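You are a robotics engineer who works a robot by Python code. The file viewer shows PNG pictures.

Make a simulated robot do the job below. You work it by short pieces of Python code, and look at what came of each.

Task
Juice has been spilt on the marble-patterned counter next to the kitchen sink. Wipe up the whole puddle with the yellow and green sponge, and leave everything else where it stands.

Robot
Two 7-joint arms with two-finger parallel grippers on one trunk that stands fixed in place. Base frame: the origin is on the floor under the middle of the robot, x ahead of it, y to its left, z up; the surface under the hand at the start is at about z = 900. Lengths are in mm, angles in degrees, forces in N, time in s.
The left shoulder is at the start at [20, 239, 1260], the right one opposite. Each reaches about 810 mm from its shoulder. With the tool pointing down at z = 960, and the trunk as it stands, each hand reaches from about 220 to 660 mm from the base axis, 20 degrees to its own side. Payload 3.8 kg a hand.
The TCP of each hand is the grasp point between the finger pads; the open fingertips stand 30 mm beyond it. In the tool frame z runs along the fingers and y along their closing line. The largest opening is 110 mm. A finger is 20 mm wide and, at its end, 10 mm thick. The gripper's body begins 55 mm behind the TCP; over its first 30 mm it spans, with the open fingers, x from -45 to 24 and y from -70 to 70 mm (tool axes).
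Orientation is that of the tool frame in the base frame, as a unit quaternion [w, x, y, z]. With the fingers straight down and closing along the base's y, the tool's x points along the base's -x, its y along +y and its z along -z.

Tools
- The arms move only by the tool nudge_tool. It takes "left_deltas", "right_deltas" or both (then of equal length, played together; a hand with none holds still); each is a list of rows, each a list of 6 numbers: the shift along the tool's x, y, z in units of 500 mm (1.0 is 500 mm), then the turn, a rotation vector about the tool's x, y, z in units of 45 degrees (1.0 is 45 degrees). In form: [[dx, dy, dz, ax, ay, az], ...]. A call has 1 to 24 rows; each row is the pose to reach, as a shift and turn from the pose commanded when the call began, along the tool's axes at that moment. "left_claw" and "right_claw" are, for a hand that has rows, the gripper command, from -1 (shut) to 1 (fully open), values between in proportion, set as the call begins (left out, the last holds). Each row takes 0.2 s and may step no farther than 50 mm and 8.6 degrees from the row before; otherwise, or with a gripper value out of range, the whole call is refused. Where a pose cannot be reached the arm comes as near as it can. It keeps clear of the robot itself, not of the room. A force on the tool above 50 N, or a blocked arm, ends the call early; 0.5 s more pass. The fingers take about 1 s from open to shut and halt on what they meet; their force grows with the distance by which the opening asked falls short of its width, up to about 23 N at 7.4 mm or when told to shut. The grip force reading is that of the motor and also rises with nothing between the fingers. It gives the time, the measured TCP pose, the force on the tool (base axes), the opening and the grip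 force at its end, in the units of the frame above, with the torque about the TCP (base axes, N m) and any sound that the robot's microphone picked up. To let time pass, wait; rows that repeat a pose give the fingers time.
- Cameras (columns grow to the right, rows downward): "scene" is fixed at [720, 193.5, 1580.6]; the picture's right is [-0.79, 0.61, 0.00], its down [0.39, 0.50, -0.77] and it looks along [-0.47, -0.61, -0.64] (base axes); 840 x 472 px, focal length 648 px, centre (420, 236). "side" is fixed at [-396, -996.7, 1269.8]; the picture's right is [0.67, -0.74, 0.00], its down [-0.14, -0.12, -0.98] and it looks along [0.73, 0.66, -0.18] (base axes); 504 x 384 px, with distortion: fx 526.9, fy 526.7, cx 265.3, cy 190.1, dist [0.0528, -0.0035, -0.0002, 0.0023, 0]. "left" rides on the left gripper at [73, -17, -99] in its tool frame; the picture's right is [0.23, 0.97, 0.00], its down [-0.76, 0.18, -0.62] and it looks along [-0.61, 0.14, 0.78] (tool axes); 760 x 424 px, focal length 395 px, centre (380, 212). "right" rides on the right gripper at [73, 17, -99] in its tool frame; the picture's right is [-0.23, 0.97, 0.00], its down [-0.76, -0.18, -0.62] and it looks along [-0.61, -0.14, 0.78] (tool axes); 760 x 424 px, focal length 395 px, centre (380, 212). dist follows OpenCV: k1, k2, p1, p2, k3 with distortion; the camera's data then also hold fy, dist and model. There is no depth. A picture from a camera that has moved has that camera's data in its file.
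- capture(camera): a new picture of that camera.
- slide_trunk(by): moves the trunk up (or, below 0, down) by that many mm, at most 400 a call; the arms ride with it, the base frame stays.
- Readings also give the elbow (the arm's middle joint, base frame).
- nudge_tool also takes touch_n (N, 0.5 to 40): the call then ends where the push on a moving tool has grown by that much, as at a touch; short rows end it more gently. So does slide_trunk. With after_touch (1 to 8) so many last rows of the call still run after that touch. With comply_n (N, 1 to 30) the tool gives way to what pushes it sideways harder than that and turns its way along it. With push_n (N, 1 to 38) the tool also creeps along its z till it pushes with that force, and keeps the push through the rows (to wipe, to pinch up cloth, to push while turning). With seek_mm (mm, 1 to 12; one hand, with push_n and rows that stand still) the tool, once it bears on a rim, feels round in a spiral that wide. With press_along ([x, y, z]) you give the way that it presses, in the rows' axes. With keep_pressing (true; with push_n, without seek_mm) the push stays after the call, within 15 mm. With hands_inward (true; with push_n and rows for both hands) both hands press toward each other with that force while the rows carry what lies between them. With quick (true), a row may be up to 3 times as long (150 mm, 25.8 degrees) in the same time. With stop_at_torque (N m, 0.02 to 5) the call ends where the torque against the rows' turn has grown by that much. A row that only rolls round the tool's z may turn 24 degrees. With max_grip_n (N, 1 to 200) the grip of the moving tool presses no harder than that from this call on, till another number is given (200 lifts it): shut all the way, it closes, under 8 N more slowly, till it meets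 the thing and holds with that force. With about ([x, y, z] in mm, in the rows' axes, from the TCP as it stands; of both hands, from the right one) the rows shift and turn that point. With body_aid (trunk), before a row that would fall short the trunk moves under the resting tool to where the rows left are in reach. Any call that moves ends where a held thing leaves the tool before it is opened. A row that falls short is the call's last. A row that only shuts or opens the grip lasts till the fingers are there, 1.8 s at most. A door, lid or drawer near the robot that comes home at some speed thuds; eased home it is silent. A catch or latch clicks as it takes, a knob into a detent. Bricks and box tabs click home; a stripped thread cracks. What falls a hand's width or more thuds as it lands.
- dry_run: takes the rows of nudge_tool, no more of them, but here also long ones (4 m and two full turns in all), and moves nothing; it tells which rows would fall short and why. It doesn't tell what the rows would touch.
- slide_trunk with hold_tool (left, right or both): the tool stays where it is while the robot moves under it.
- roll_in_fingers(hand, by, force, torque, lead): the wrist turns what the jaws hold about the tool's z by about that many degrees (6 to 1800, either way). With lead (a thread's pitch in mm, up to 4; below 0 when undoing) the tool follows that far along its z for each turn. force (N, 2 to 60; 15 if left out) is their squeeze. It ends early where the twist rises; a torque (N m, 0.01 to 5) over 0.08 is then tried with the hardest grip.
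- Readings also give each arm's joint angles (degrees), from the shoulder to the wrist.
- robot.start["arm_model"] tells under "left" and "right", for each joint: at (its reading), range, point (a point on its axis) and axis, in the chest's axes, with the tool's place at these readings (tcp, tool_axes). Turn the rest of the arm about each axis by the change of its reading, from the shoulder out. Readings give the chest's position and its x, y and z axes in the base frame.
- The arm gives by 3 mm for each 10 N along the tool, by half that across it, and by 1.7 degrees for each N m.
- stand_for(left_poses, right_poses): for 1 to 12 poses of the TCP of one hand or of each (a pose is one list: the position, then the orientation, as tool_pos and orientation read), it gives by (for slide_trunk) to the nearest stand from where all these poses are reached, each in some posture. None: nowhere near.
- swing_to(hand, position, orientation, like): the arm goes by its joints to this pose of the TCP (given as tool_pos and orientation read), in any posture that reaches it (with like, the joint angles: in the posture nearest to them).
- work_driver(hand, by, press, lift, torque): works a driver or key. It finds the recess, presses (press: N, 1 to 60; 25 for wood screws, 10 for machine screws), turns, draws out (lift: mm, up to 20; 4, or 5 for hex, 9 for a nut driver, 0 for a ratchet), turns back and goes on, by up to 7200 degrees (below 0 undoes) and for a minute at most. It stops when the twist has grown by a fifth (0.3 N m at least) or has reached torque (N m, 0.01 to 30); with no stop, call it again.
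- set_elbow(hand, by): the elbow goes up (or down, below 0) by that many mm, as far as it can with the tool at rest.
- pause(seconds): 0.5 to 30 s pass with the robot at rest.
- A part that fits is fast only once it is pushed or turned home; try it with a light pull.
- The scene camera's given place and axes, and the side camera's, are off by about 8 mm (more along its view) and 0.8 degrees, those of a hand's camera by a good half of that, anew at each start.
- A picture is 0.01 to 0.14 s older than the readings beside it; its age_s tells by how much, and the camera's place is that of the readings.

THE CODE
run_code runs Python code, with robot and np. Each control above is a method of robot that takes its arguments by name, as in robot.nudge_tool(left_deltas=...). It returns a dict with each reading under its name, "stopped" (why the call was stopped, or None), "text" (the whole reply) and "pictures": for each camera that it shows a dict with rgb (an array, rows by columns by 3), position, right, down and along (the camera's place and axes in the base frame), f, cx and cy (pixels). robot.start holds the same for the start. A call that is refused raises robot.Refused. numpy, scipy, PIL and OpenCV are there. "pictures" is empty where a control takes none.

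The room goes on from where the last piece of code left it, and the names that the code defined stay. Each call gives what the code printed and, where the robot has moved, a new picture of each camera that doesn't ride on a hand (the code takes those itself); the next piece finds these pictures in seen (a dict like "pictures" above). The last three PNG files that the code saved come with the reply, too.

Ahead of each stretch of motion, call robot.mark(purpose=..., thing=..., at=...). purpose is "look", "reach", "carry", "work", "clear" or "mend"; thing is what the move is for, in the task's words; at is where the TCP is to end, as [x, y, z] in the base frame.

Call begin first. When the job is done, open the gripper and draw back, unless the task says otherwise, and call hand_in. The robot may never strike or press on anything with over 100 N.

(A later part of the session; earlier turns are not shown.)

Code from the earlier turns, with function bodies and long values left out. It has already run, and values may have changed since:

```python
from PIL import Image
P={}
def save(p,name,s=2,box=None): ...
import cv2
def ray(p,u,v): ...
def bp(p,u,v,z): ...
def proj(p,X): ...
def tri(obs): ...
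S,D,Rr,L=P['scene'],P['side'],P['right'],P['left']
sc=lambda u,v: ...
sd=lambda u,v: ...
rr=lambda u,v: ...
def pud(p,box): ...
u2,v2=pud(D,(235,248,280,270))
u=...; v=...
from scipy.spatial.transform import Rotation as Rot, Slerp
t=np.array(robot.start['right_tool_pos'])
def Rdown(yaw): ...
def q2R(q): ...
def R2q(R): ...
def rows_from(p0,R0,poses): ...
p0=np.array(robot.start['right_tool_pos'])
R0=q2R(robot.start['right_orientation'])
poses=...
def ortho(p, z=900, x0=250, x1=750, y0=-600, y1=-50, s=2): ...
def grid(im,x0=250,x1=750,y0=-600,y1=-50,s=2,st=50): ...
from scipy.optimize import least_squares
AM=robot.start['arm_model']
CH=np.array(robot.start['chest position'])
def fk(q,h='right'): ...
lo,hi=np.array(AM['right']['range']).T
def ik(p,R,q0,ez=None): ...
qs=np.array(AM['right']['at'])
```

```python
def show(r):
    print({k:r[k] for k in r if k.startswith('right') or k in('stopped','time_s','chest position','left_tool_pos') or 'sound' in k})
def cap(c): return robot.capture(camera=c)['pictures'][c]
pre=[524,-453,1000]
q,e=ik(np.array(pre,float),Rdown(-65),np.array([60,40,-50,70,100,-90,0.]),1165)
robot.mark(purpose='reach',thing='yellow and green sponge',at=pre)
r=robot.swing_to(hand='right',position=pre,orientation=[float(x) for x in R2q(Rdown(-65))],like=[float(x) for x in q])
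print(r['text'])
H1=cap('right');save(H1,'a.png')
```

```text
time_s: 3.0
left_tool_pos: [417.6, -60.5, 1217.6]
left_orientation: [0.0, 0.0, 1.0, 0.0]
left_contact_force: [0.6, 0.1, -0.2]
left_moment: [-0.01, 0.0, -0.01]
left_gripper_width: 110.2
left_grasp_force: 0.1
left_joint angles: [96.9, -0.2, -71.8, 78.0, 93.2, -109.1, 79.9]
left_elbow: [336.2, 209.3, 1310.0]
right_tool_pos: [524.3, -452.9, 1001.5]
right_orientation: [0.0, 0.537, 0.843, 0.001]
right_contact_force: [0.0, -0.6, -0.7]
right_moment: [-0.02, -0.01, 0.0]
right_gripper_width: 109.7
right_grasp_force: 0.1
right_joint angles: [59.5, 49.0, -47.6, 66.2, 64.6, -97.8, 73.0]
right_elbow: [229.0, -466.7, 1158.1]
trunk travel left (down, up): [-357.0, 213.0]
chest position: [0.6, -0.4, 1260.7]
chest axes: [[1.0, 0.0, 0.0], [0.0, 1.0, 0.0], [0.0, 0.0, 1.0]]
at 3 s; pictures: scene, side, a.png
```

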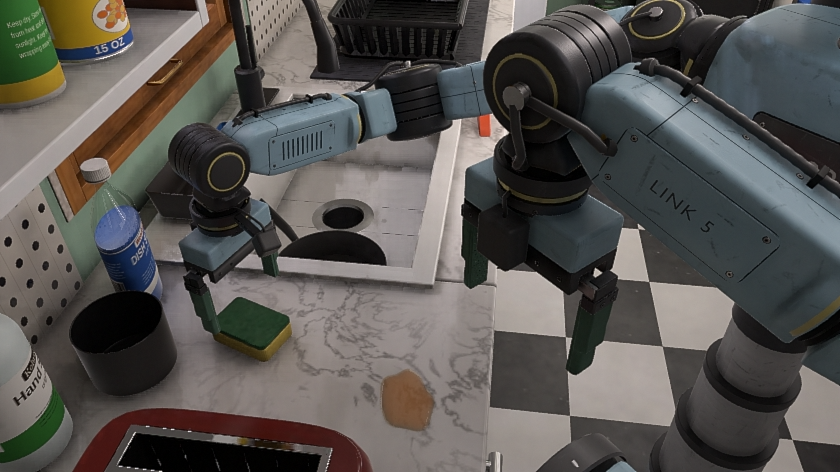

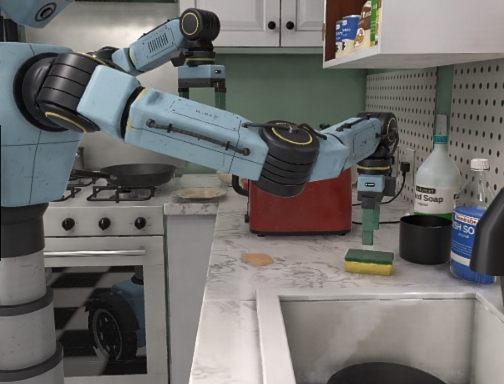

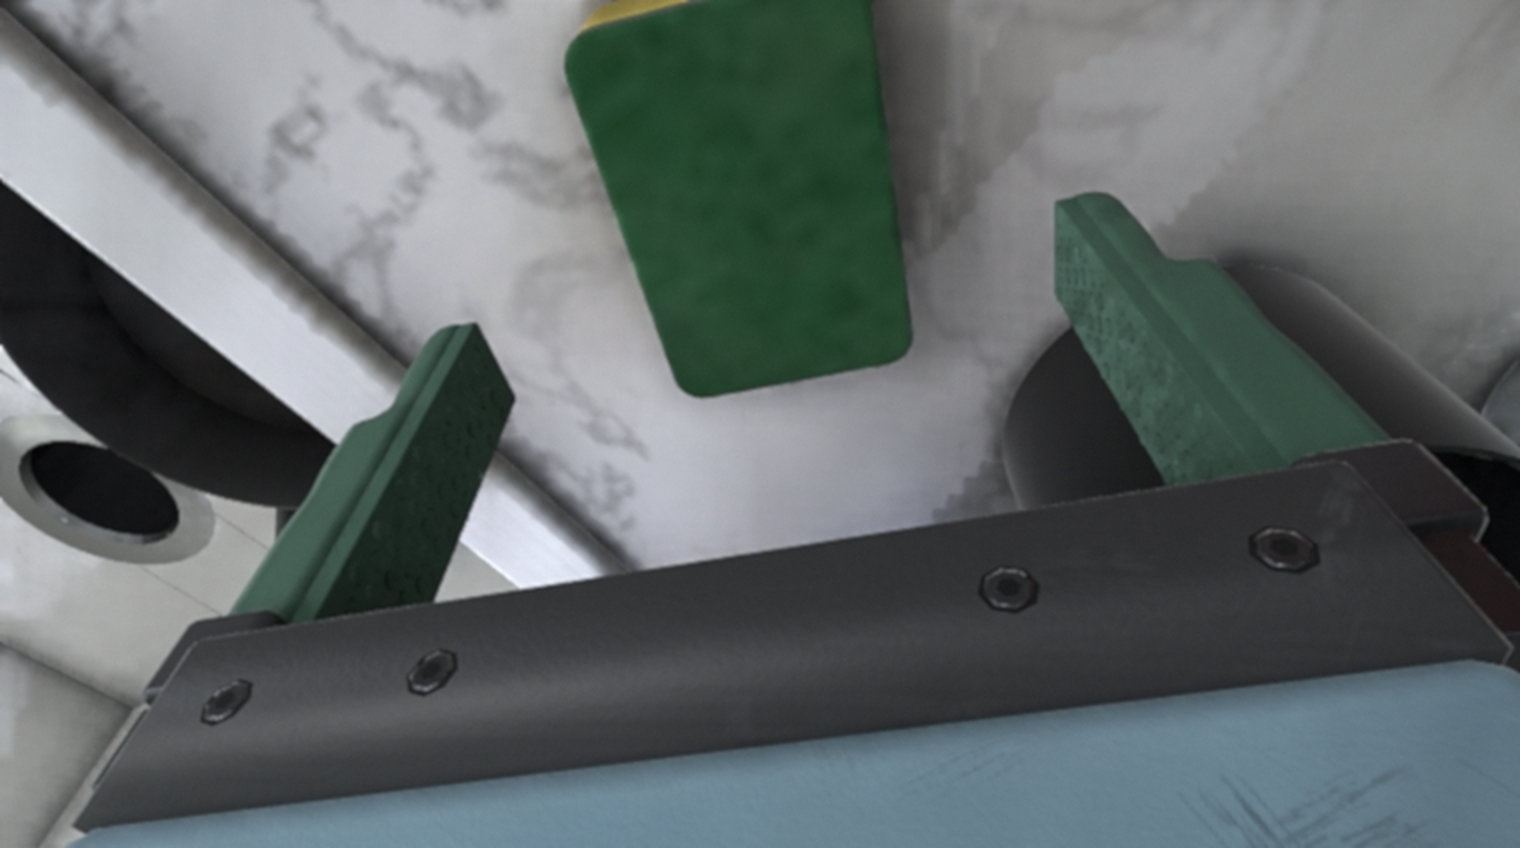

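```python
h=lambda u,v:(H1,u/2,v/2); g=lambda u,v:(Rr,u/2,v/2)
print('A',tri([h(685,402),rr(135,600)]));print('B',tri([h(557,42),rr(697,238)]))
print('marble',tri([h(300,130),g(650,290)]),tri([h(470,100),g(708,355)]),tri([h(612,490),g(508,467)]))
Rn=Rdown(-65)
for z in (927,930,933):
    print(z,[Rn.inv().apply(bp(*h(u,v),z)-r['right_tool_pos'])[:2] for u,v in [(685,402),(557,42),(917,355),(873,2),(690,3)]])
kw=dict(x0=400,x1=620,y0=-580,y1=-360,s=4)
Image.fromarray(np.hstack([grid(ortho(H1,900,**kw),**kw,st=20),grid(ortho(Rr,900,**kw),**kw,st=20)])).save('a.png')
Image.fromarray(np.hstack([grid(ortho(H1,930,**kw),**kw,st=20),grid(ortho(Rr,930,**kw),**kw,st=20)])).save('b.png')
save(seen['side'],'c.png',10,(330,200,410,290))
print(proj(D,[524,-453,971.5]),proj(D,[524,-453,930]),proj(D,[524,-453,900]))
```

```text
A (array([ 515.5, -506.7,  932.2]), [0.311358513686755, 0.311358513686703])
B (array([ 477.4, -425.7,  928.5]), [0.07364037499747567, 0.07364037499743954])
marble (array([ 409.9, -467.8,  897.7]), [0.11711155670080571, 0.11711155670086144]) (array([ 451. , -452.2,  895.7]), [0.2021459092290188, 0.20214590922895648]) (array([ 497.5, -577.9,  894.6]), [0.6342674617196659, 0.6342674617194544])
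927 [array([-48.3, -32.1]), array([ 44.2, -31.5]), array([-47.4,  30.9]), array([37. , 31.2]), array([44.9, -3.6])]
930 [array([-46.2, -31.2]), array([ 44.7, -30.6]), array([-45.2,  30.7]), array([37.7, 30.9]), array([45.4, -3.2])]
933 [array([-44.1, -30.4]), array([ 45.2, -29.8]), array([-43.1,  30.4]), array([38.3, 30.7]), array([45.9, -2.9])]
[367.8 239.2] [367.1 258.6] [366.7 272.5]
at 3 s; pictures: a.png, b.png, c.png
```

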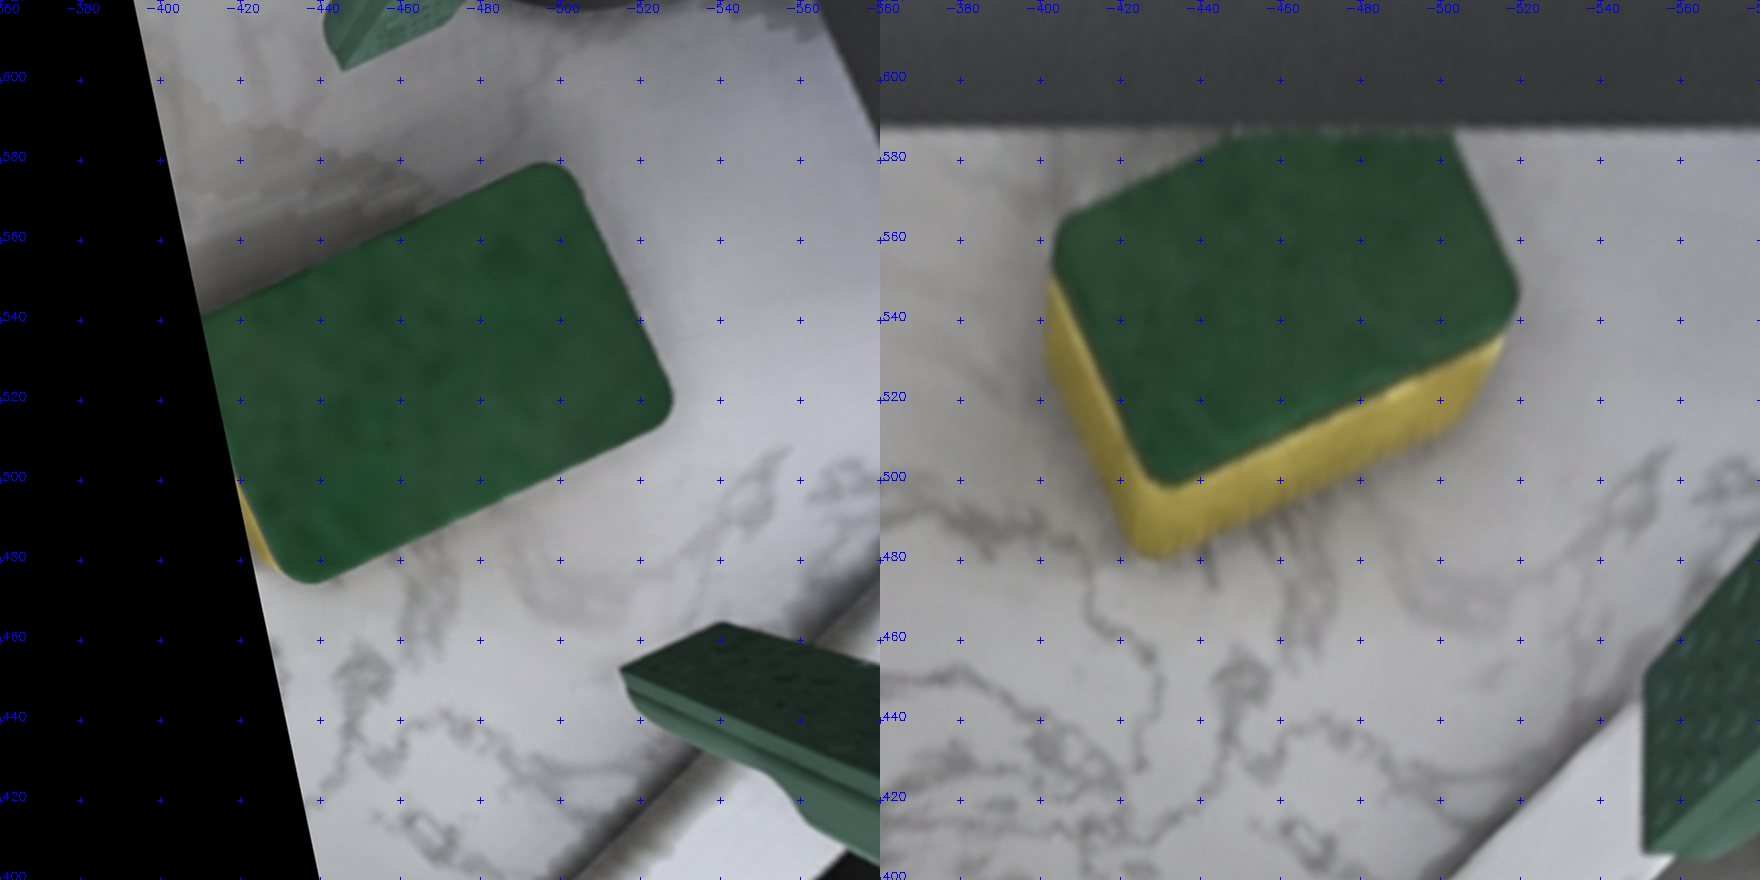

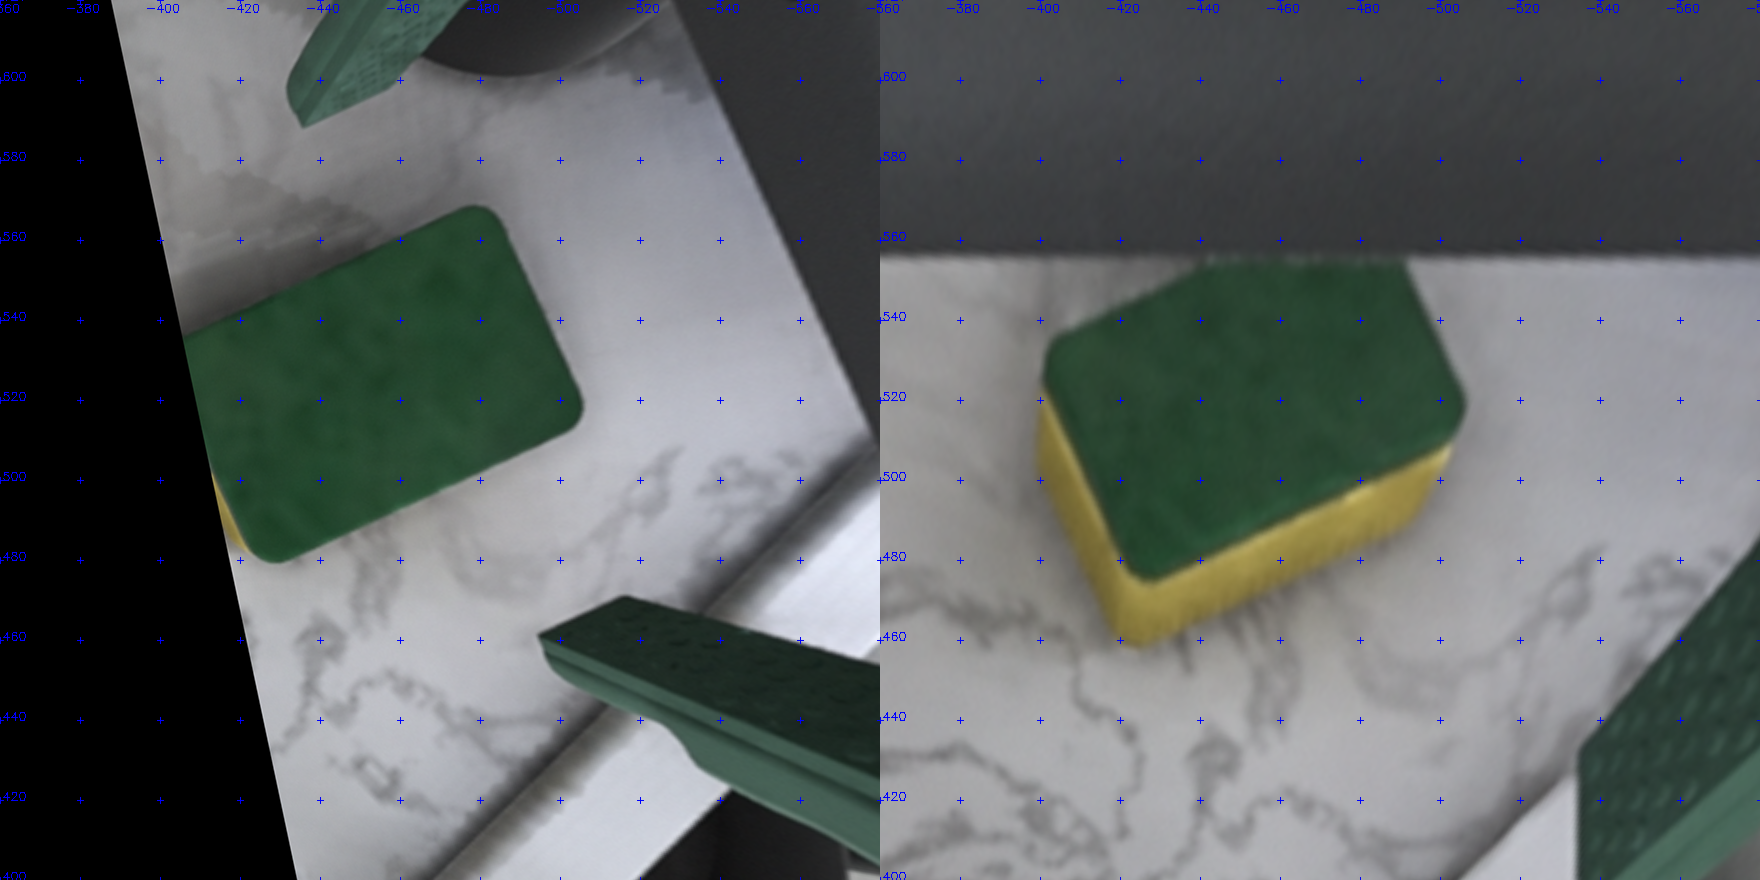

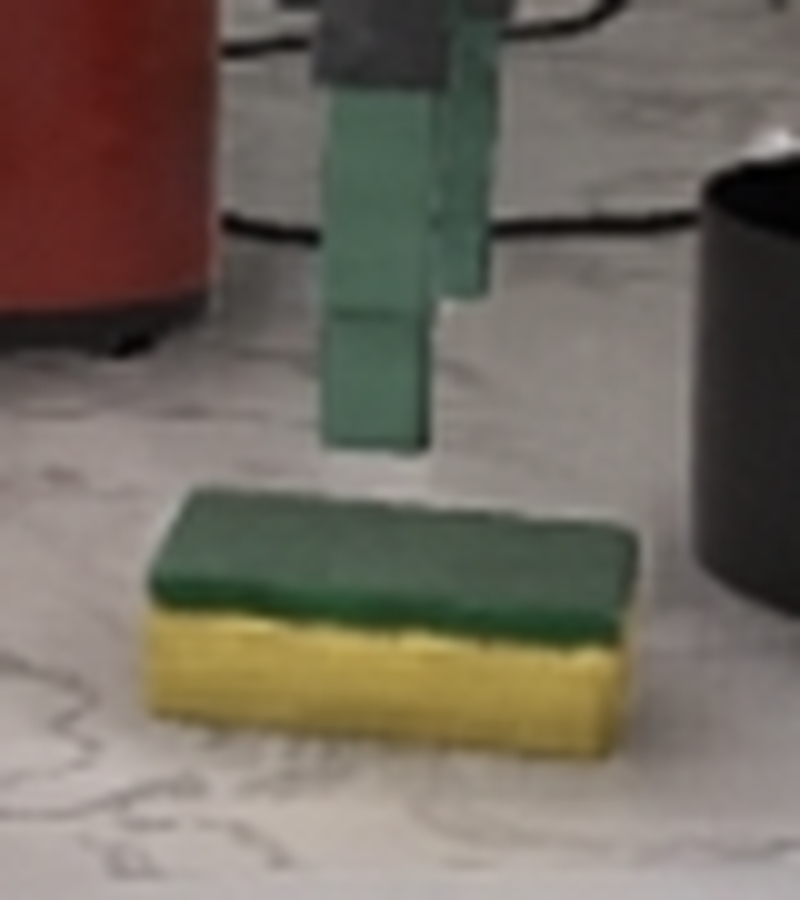

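```python
def cur(r): return np.array(r['right_tool_pos'],float),q2R(r['right_orientation'])
def ease(n): 
    t=np.arange(1,n+1)/n;return t*t*(3-2*t)
def line(r,p,R,n):
    p0,R0=cur(r);sl=Slerp([0,1],Rot.concatenate([R0,R]))
    return rows_from(p0,R0,[(p0+(np.array(p)-p0)*s,sl(s)) for s in ease(n)])
G=[524.3,-453.2,939.5]
robot.mark(purpose='reach',thing='yellow and green sponge',at=G)
rows=line(r,G,Rn,5)
d=robot.dry_run(right_deltas=rows)['text'];print(d)
if 'short:' not in d:
    r=robot.nudge_tool(right_deltas=rows,right_claw=0.55);show(r)
    if r['stopped'] is None and abs(r['right_tool_pos'][2]-939)<3:
        r=robot.nudge_tool(right_deltas=[[0]*6],right_claw=-1);show(r)
H2=cap('right');save(H2,'a.png');save(cap('side'),'c.png',10,(330,200,410,290))
```

```text
every row is in reach
{'stopped': None, 'time_s': 4.4, 'left_tool_pos': [417.6, -60.5, 1217.7], 'right_tool_pos': [523.1, -452.2, 937.7], 'right_orientation': [0.0, 0.537, 0.844, 0.001], 'right_contact_force': [-0.4, -0.5, -0.2], 'right_moment': [-0.02, -0.01, -0.02], 'right_gripper_width': 84.9, 'right_grasp_force': 0.0, 'right_joint angles': [54.2, 46.8, -48.0, 62.1, 62.6, -90.6, 71.2], 'right_elbow': [222.9, -459.3, 1141.4], "right joints allow a turn about the tool's z of": [150.0, -240.0], 'chest position': [0.6, -0.4, 1260.7]}
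{'stopped': None, 'time_s': 6.7, 'left_tool_pos': [417.4, -60.3, 1217.7], 'right_tool_pos': [523.4, -451.9, 938.2], 'right_orientation': [0.001, 0.536, 0.844, -0.003], 'right_contact_force': [0.4, -0.2, 3.6], 'right_mean force': [0.08, 0.04, 0.98], 'right_moment': [0.01, 0.0, 0.0], 'right_gripper_width': 23.9, 'right_grasp_force': 20.3, 'right_joint angles': [54.3, 46.7, -48.1, 62.2, 62.3, -90.9, 71.4], 'right_elbow': [224.6, -456.2, 1137.8], "right joints allow a turn about the tool's z of": [150.0, -240.0], 'chest position': [0.4, -0.3, 1260.7]}
at 7 s; pictures: scene, side, a.png, c.png
```

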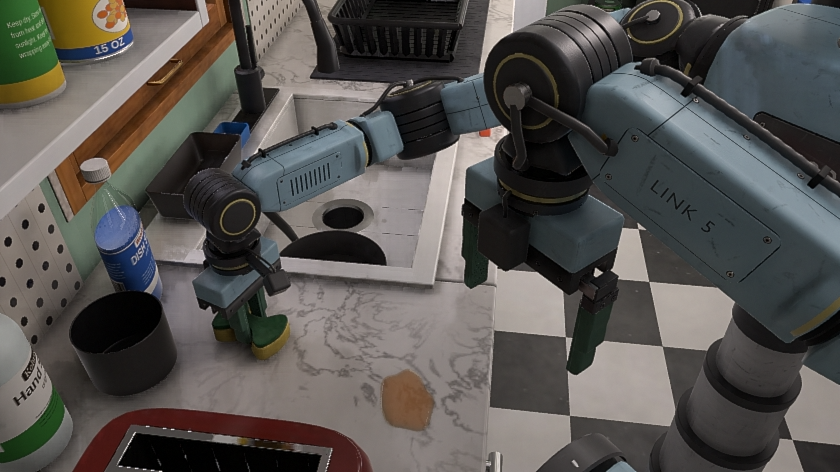

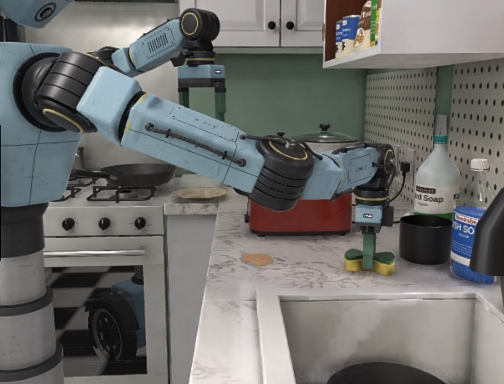

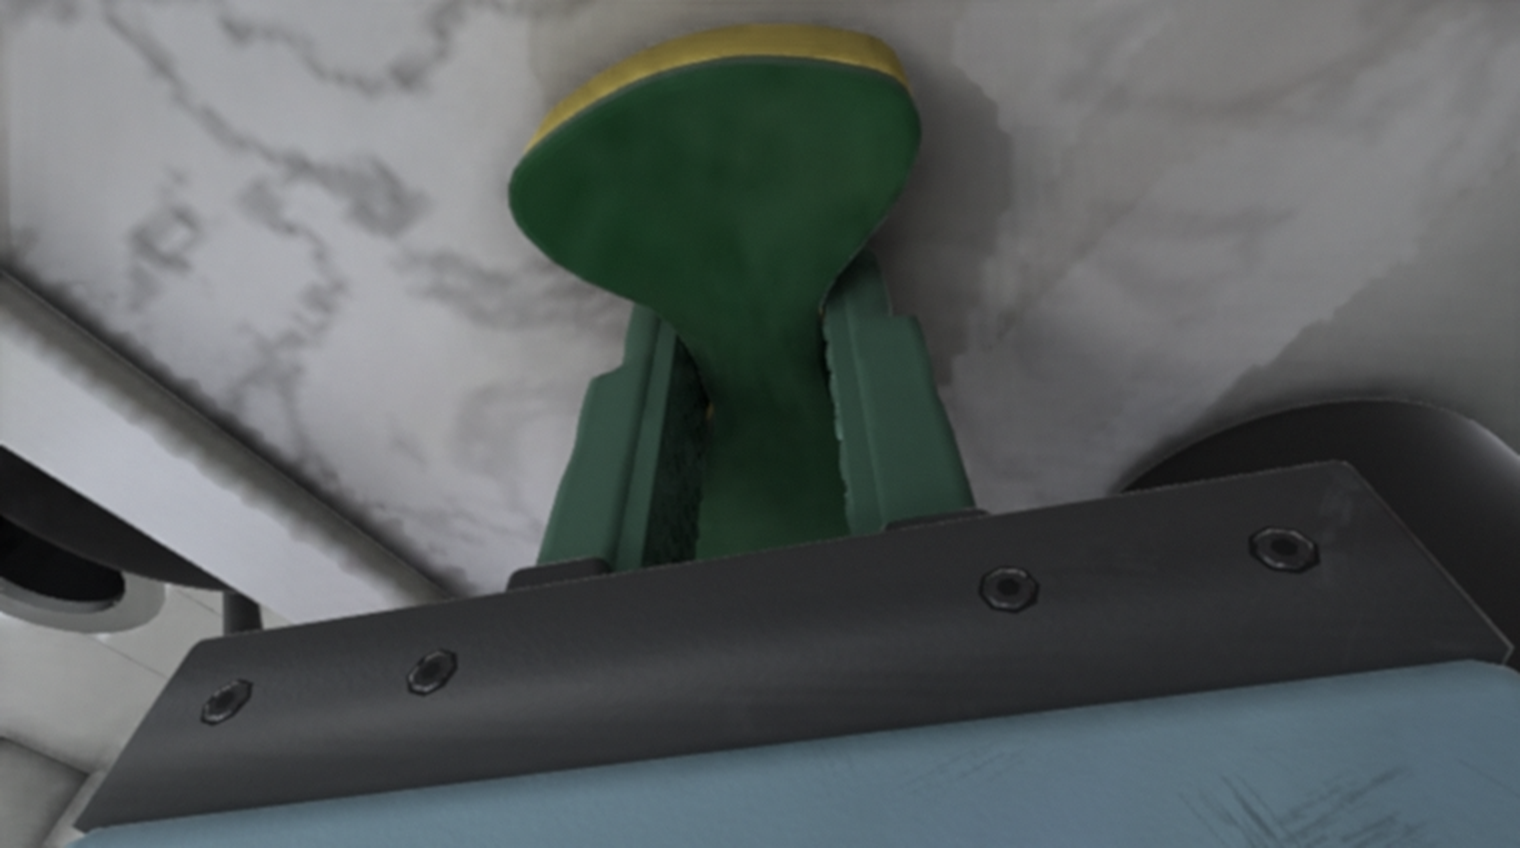

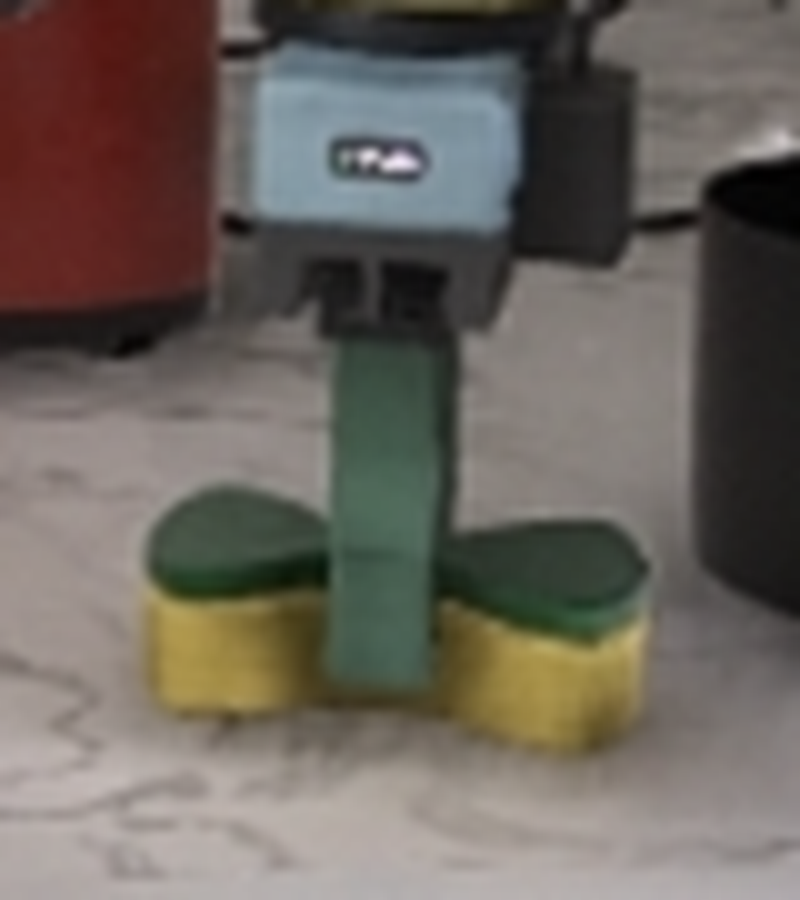

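```python
C=np.array([420,-237,0.]);E=np.array([.7071,.7071,0]);N=np.array([.7071,-.7071,0]);Z=np.array([0,0,1.])
Rw=Rdown(-45)
def arc(r,p,R,n,hgt):
    p0,R0=cur(r);p=np.array(p,float);sl=Slerp([0,1],Rot.concatenate([R0,R]));out=[]
    for t in np.arange(1,n+1)/n:
        s=.5*t+.5*t*t*(3-2*t)
        b=(1-s)**3*p0+3*s*(1-s)**2*(p0+Z*hgt/.75)+3*s*s*(1-s)*(p+Z*hgt/.75)+s**3*p
        out.append((b,sl(min(1,s*s*(3-2*s)))))
    return rows_from(p0,R0,out)
st=C-85*E+941*Z
rows=arc(r,st,Rw,12,35)
d=robot.dry_run(right_deltas=rows+rows_from(*cur(r),[(C+58*E+935*Z,Rw)]))['text'];print(d)
if 'short:' not in d:
    robot.mark(purpose='carry',thing='yellow and green sponge',at=[float(x) for x in st])
    r=robot.nudge_tool(right_deltas=rows,right_claw=46/55-1);show(r)
H3=cap('right');save(H3,'a.png');save(cap('side'),'c.png',8,(200,210,320,310));save(cap('scene'),'b.png',5,(310,260,510,450))
```

```text
every row is in reach
{'stopped': None, 'time_s': 9.5, 'left_tool_pos': [417.7, -60.4, 1217.6], 'right_tool_pos': [359.9, -298.7, 941.2], 'right_orientation': [-0.003, 0.384, 0.923, 0.003], 'right_contact_force': [0.3, 0.3, -0.4], 'right_moment': [0.01, 0.01, 0.01], 'right_gripper_width': 47.9, 'right_grasp_force': 5.6, 'right_joint angles': [36.7, 59.6, -50.0, 118.3, 65.1, -93.4, 93.8], 'right_elbow': [143.0, -507.3, 1123.6], "right joints allow a turn about the tool's z of": [80.0, -270.0], 'chest position': [0.7, -0.3, 1260.6]}
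at 10 s; pictures: scene, side, a.png, c.png, b.png
```

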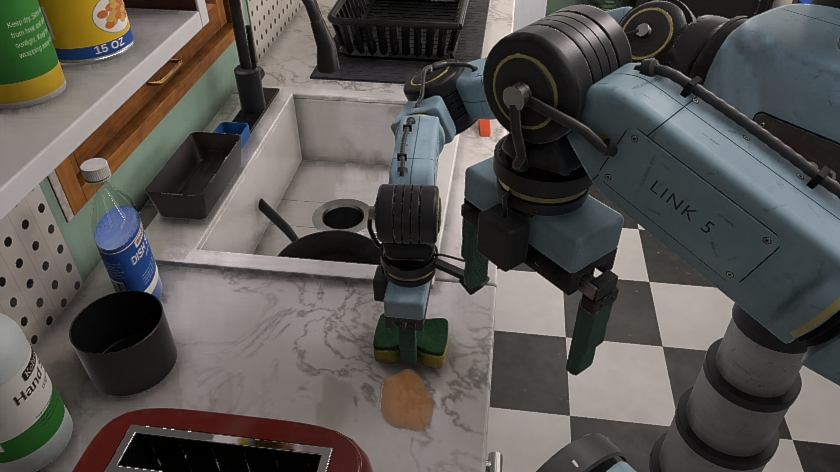

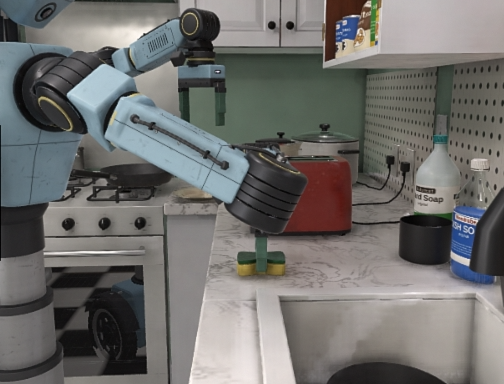

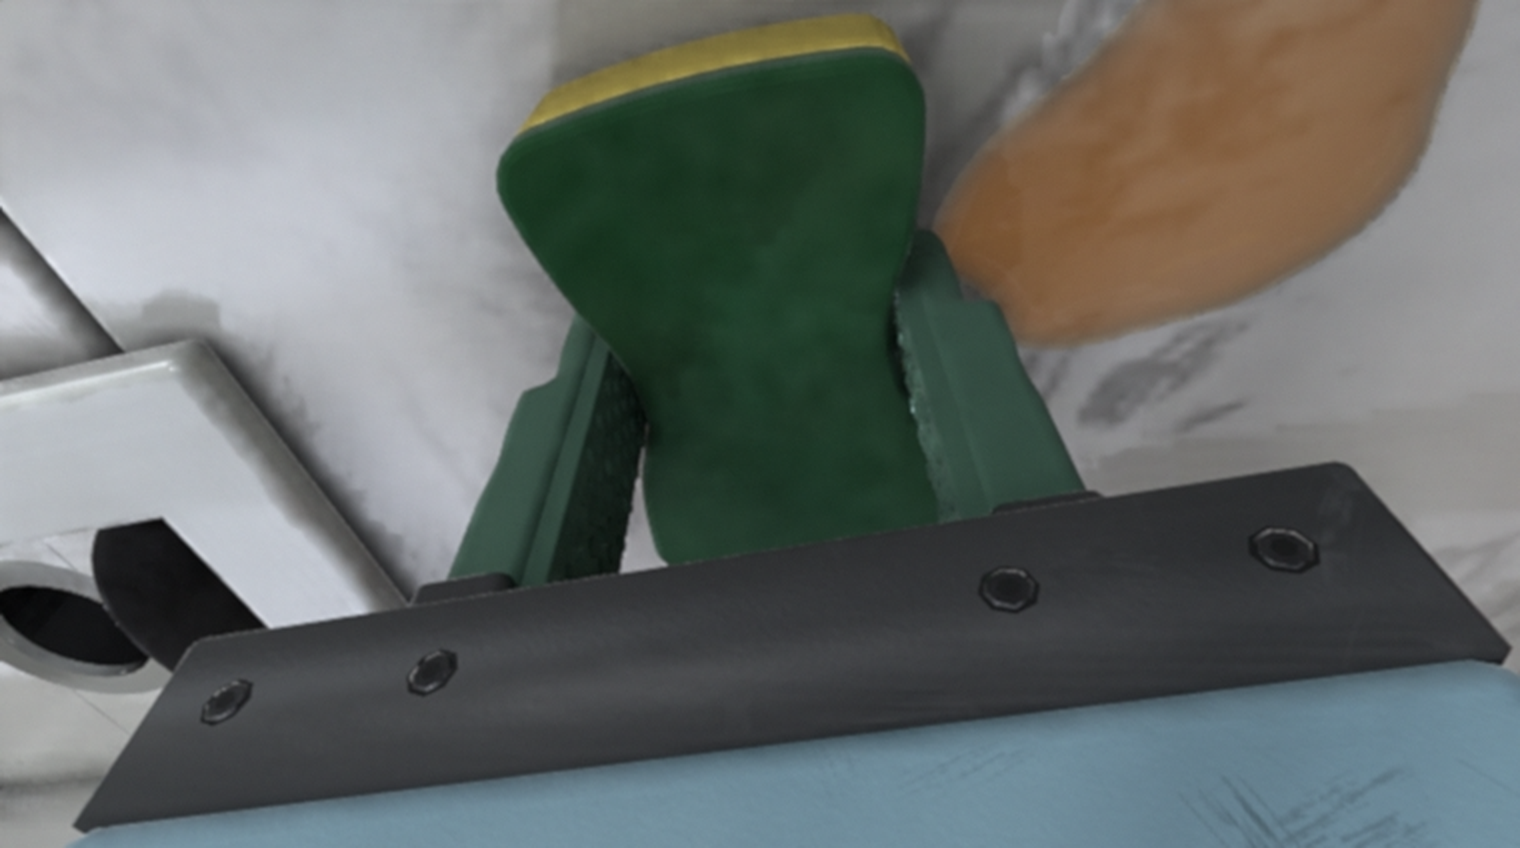

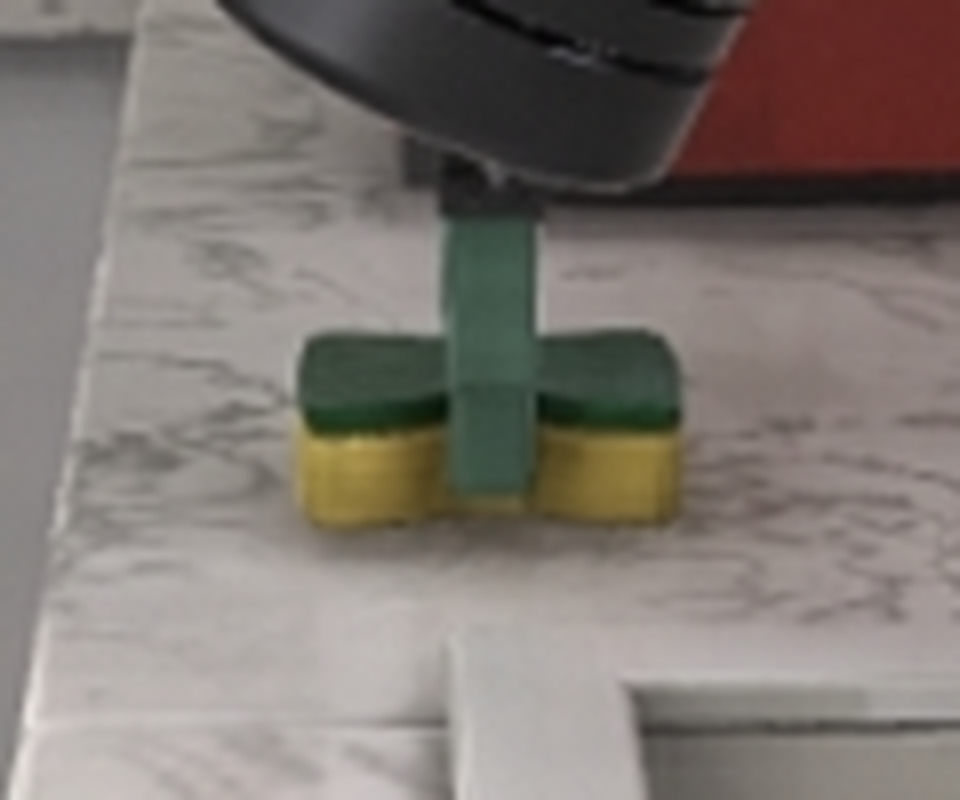

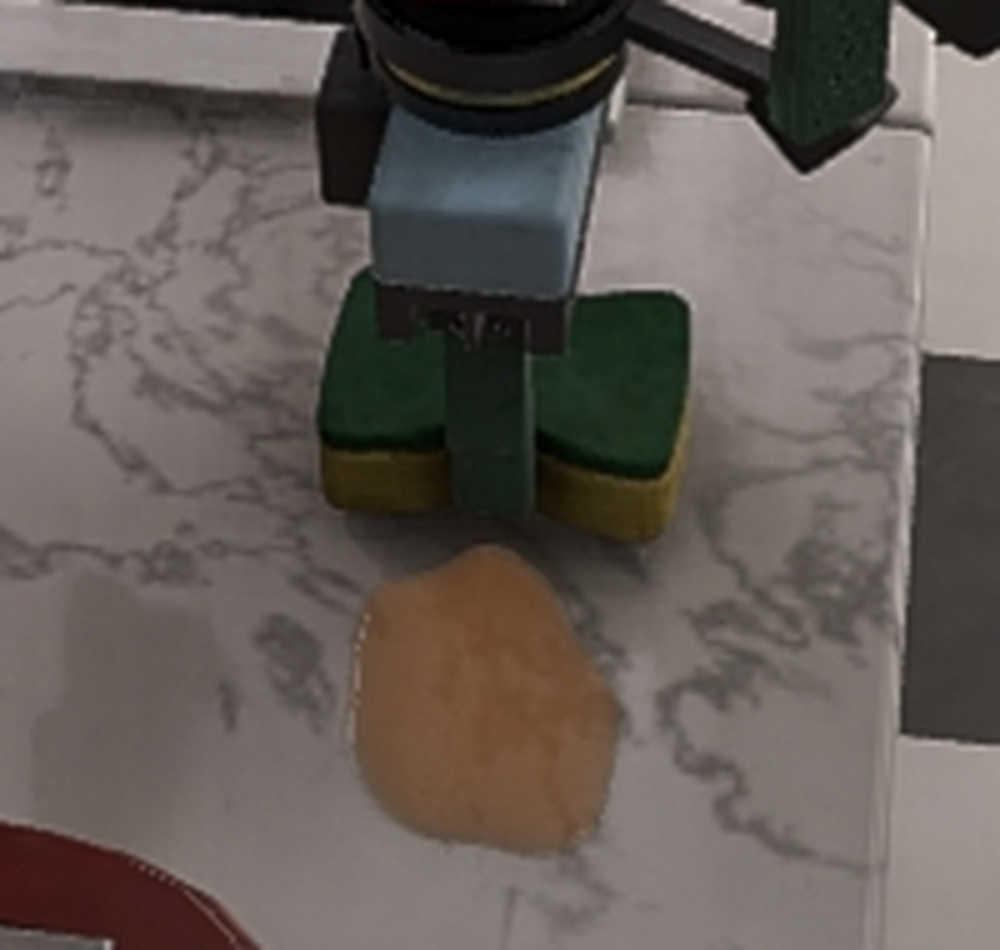

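```python
u,v=pud(H3,(460,0,760,180));X=np.array([bp(H3,a,b,900) for a,b in zip(u[::5],v[::5])])-C
print('e',(X@E).min(),(X@E).max(),'n',(X@N).min(),(X@N).max())
def stroke(r,p,n,R=None):
    p0,R0=cur(r);p=np.array(p,float);p[2]=p0[2]
    w=np.ones(n);w[:3]=[.25,.5,.8];w[-2:]=[.8,.45];s=np.cumsum(w)/w.sum()
    sl=Slerp([0,1],Rot.concatenate([R0,R if R is not None else Rw]))
    return rows_from(p0,R0,[(p0+(p-p0)*a,sl(min(1,3*a))) for a in s])
en=C+55*E+937*Z
robot.mark(purpose='work',thing='juice puddle',at=[float(x) for x in en])
r=robot.nudge_tool(right_deltas=stroke(r,en,22),push_n=4);show(r);print(r['text'][:300])
H4=cap('right');save(H4,'a.png');save(cap('side'),'c.png',8,(200,200,320,300));save(cap('scene'),'b.png',5,(310,282,510,472))
```

```text
e -47.93100312399976 36.58716571066797 n -32.61115814130933 29.409774649475416
{'stopped': None, 'time_s': 14.4, 'left_tool_pos': [417.2, -60.6, 1217.8], 'right_tool_pos': [459.9, -197.0, 936.1], 'right_orientation': [0.001, 0.384, 0.923, 0.0], 'right_contact_force': [-1.4, -0.6, 3.2], 'right_moment': [-0.04, 0.05, -0.01], 'right_gripper_width': 47.8, 'right_grasp_force': 6.4, 'right_joint angles': [49.3, 34.3, -55.7, 95.4, 57.6, -100.0, 93.1], 'right_elbow': [244.2, -402.2, 1088.4], "right joints allow a turn about the tool's z of": [90.0, -270.0], 'chest position': [0.2, -0.5, 1260.6]}
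time_s: 14.4
left_tool_pos: [417.2, -60.6, 1217.8]
left_orientation: [0.0, 0.0, 1.0, 0.0]
left_contact_force: [0.5, -0.1, 0.1]
left_moment: [0.0, 0.02, -0.01]
left_gripper_width: 110.2
left_grasp_force: 0.1
left_joint angles: [96.9, -0.2, -71.8, 78.0, 93.2, -109.1, 79.9]
left_elbow: [336.2, 209.3, 1
at 14 s; pictures: scene, side, a.png, c.png, b.png
```

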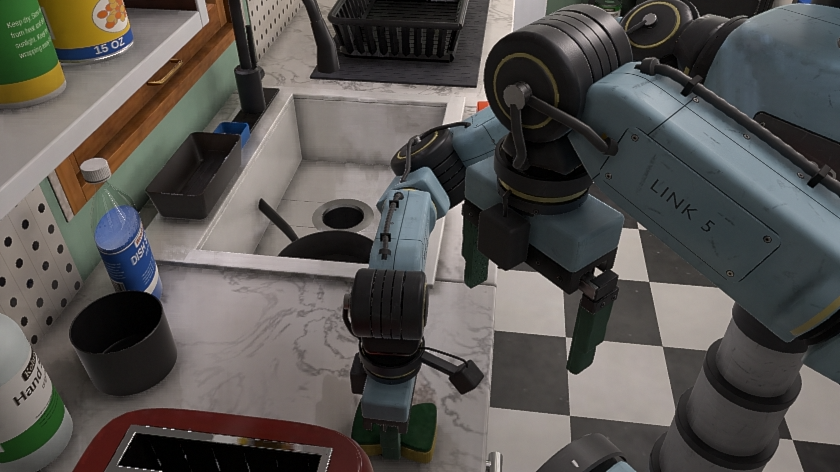

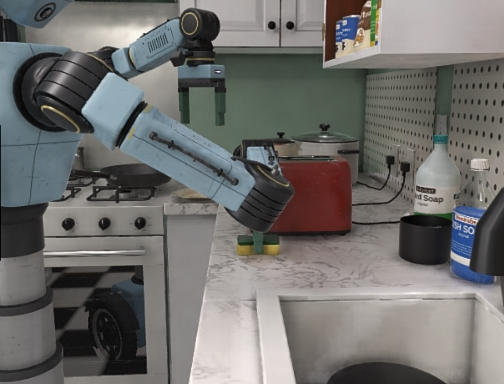

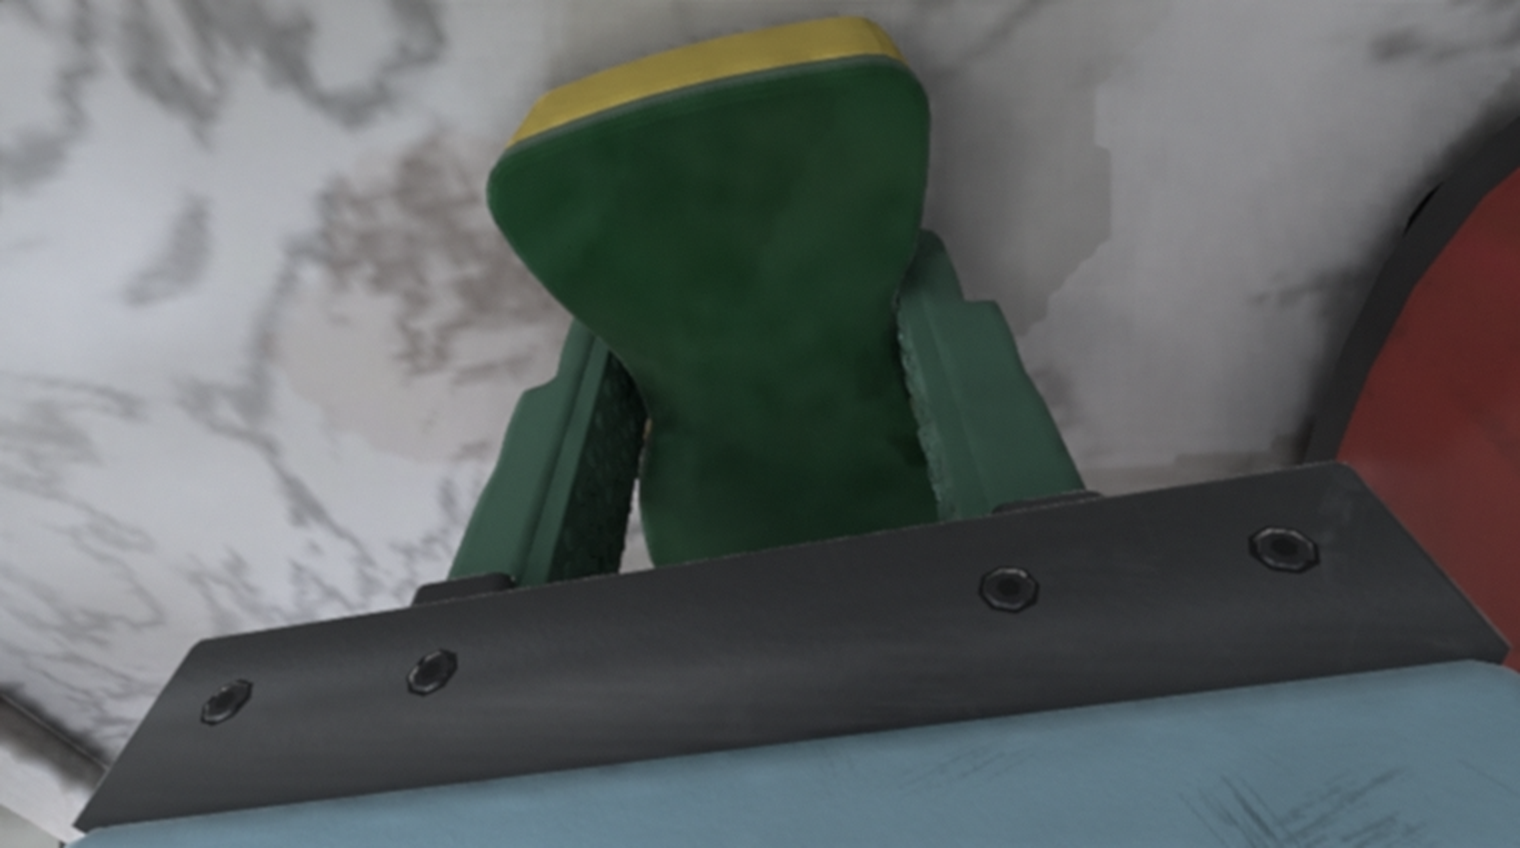

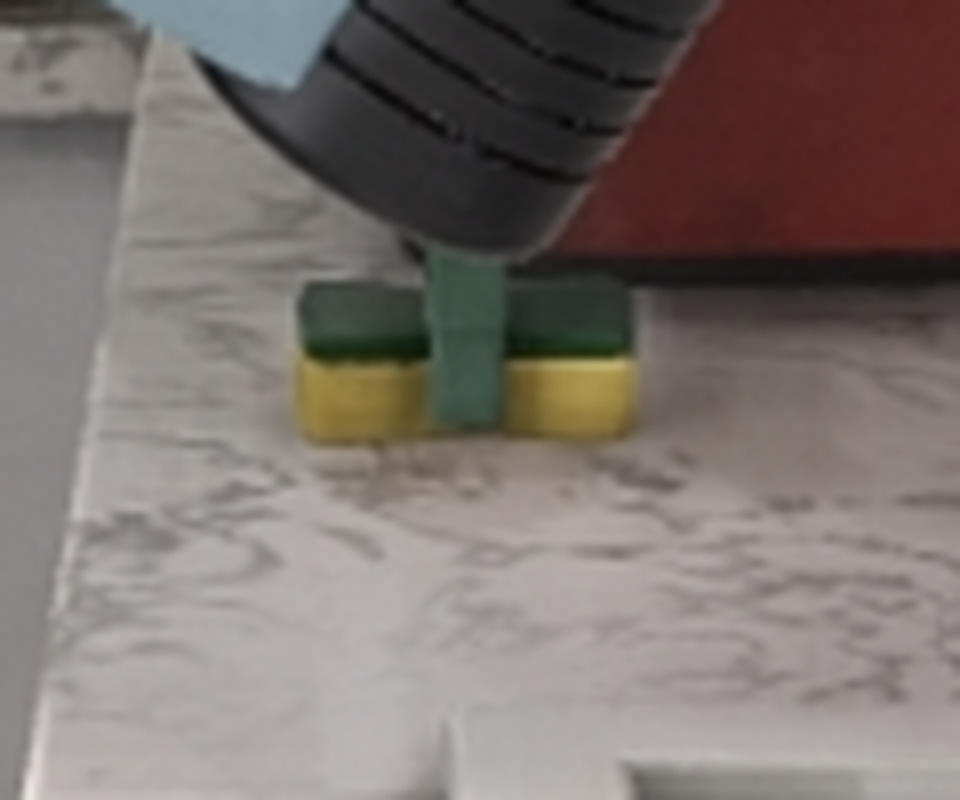

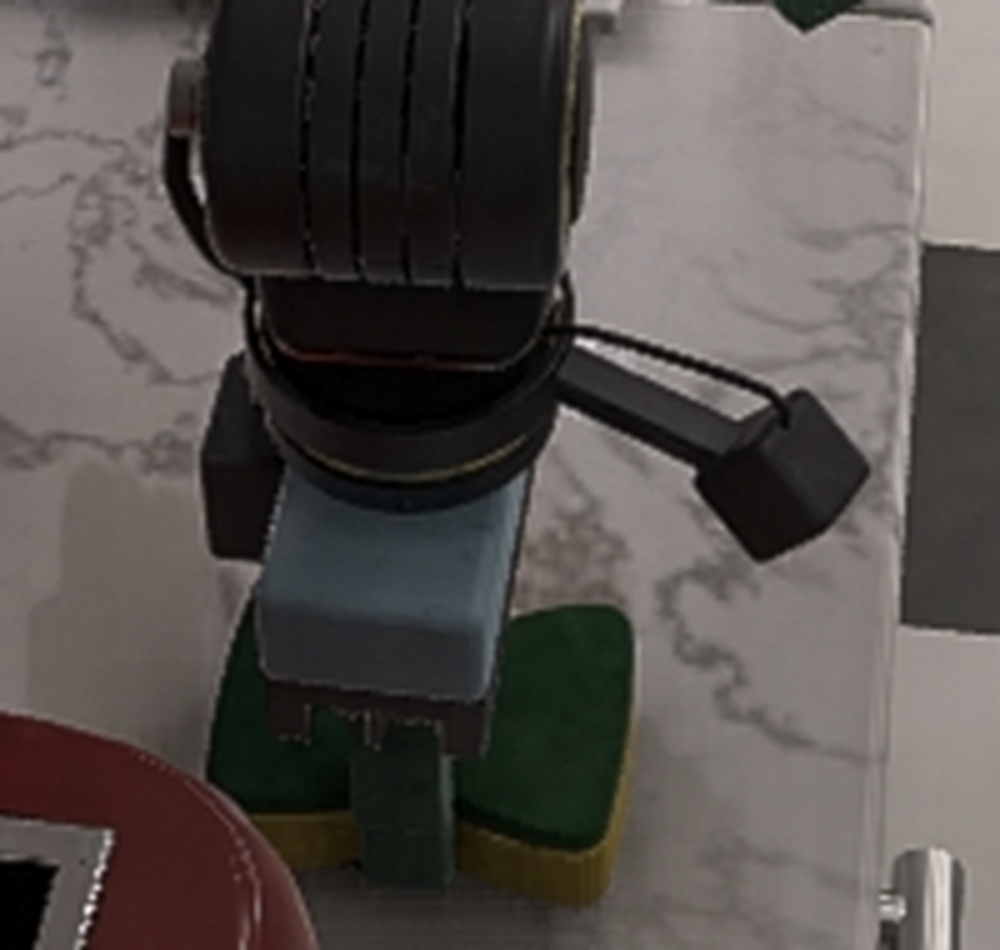

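```python
en=C-88*E-1.5*N+936*Z
robot.mark(purpose='work',thing='juice puddle',at=[float(x) for x in en])
r=robot.nudge_tool(right_deltas=stroke(r,en,22),push_n=5);show(r)
H5=cap('right');save(H5,'a.png');S5=cap('scene');save(S5,'b.png',5,(310,282,510,472))
def chroma(p,sg=2,gain=12):
    im=cv2.GaussianBlur(np.asarray(p['rgb']).astype(np.float32),(0,0),sg)
    c=(im[...,0]-im[...,2])/(im.mean(-1)+5)*140
    return np.clip(128+gain*c,0,255).astype(np.uint8)
Image.fromarray(np.vstack([chroma(H4),chroma(H5)])).save('c.png')
```

```text
{'stopped': None, 'time_s': 19.2, 'left_tool_pos': [416.9, -61.2, 1215.6], 'right_tool_pos': [358.8, -297.2, 934.5], 'right_orientation': [0.005, 0.38, 0.925, 0.003], 'right_contact_force': [2.6, 1.8, 5.8], 'right_moment': [0.07, -0.09, 0.03], 'right_gripper_width': 48.3, 'right_grasp_force': 6.0, 'right_joint angles': [34.5, 59.2, -48.9, 118.7, 63.0, -93.0, 93.4], 'right_elbow': [137.6, -506.2, 1117.1], "right joints allow a turn about the tool's z of": [90.0, -270.0], 'chest position': [0.5, 0.1, 1260.7]}
at 19 s; pictures: scene, side, a.png, b.png, c.png
```

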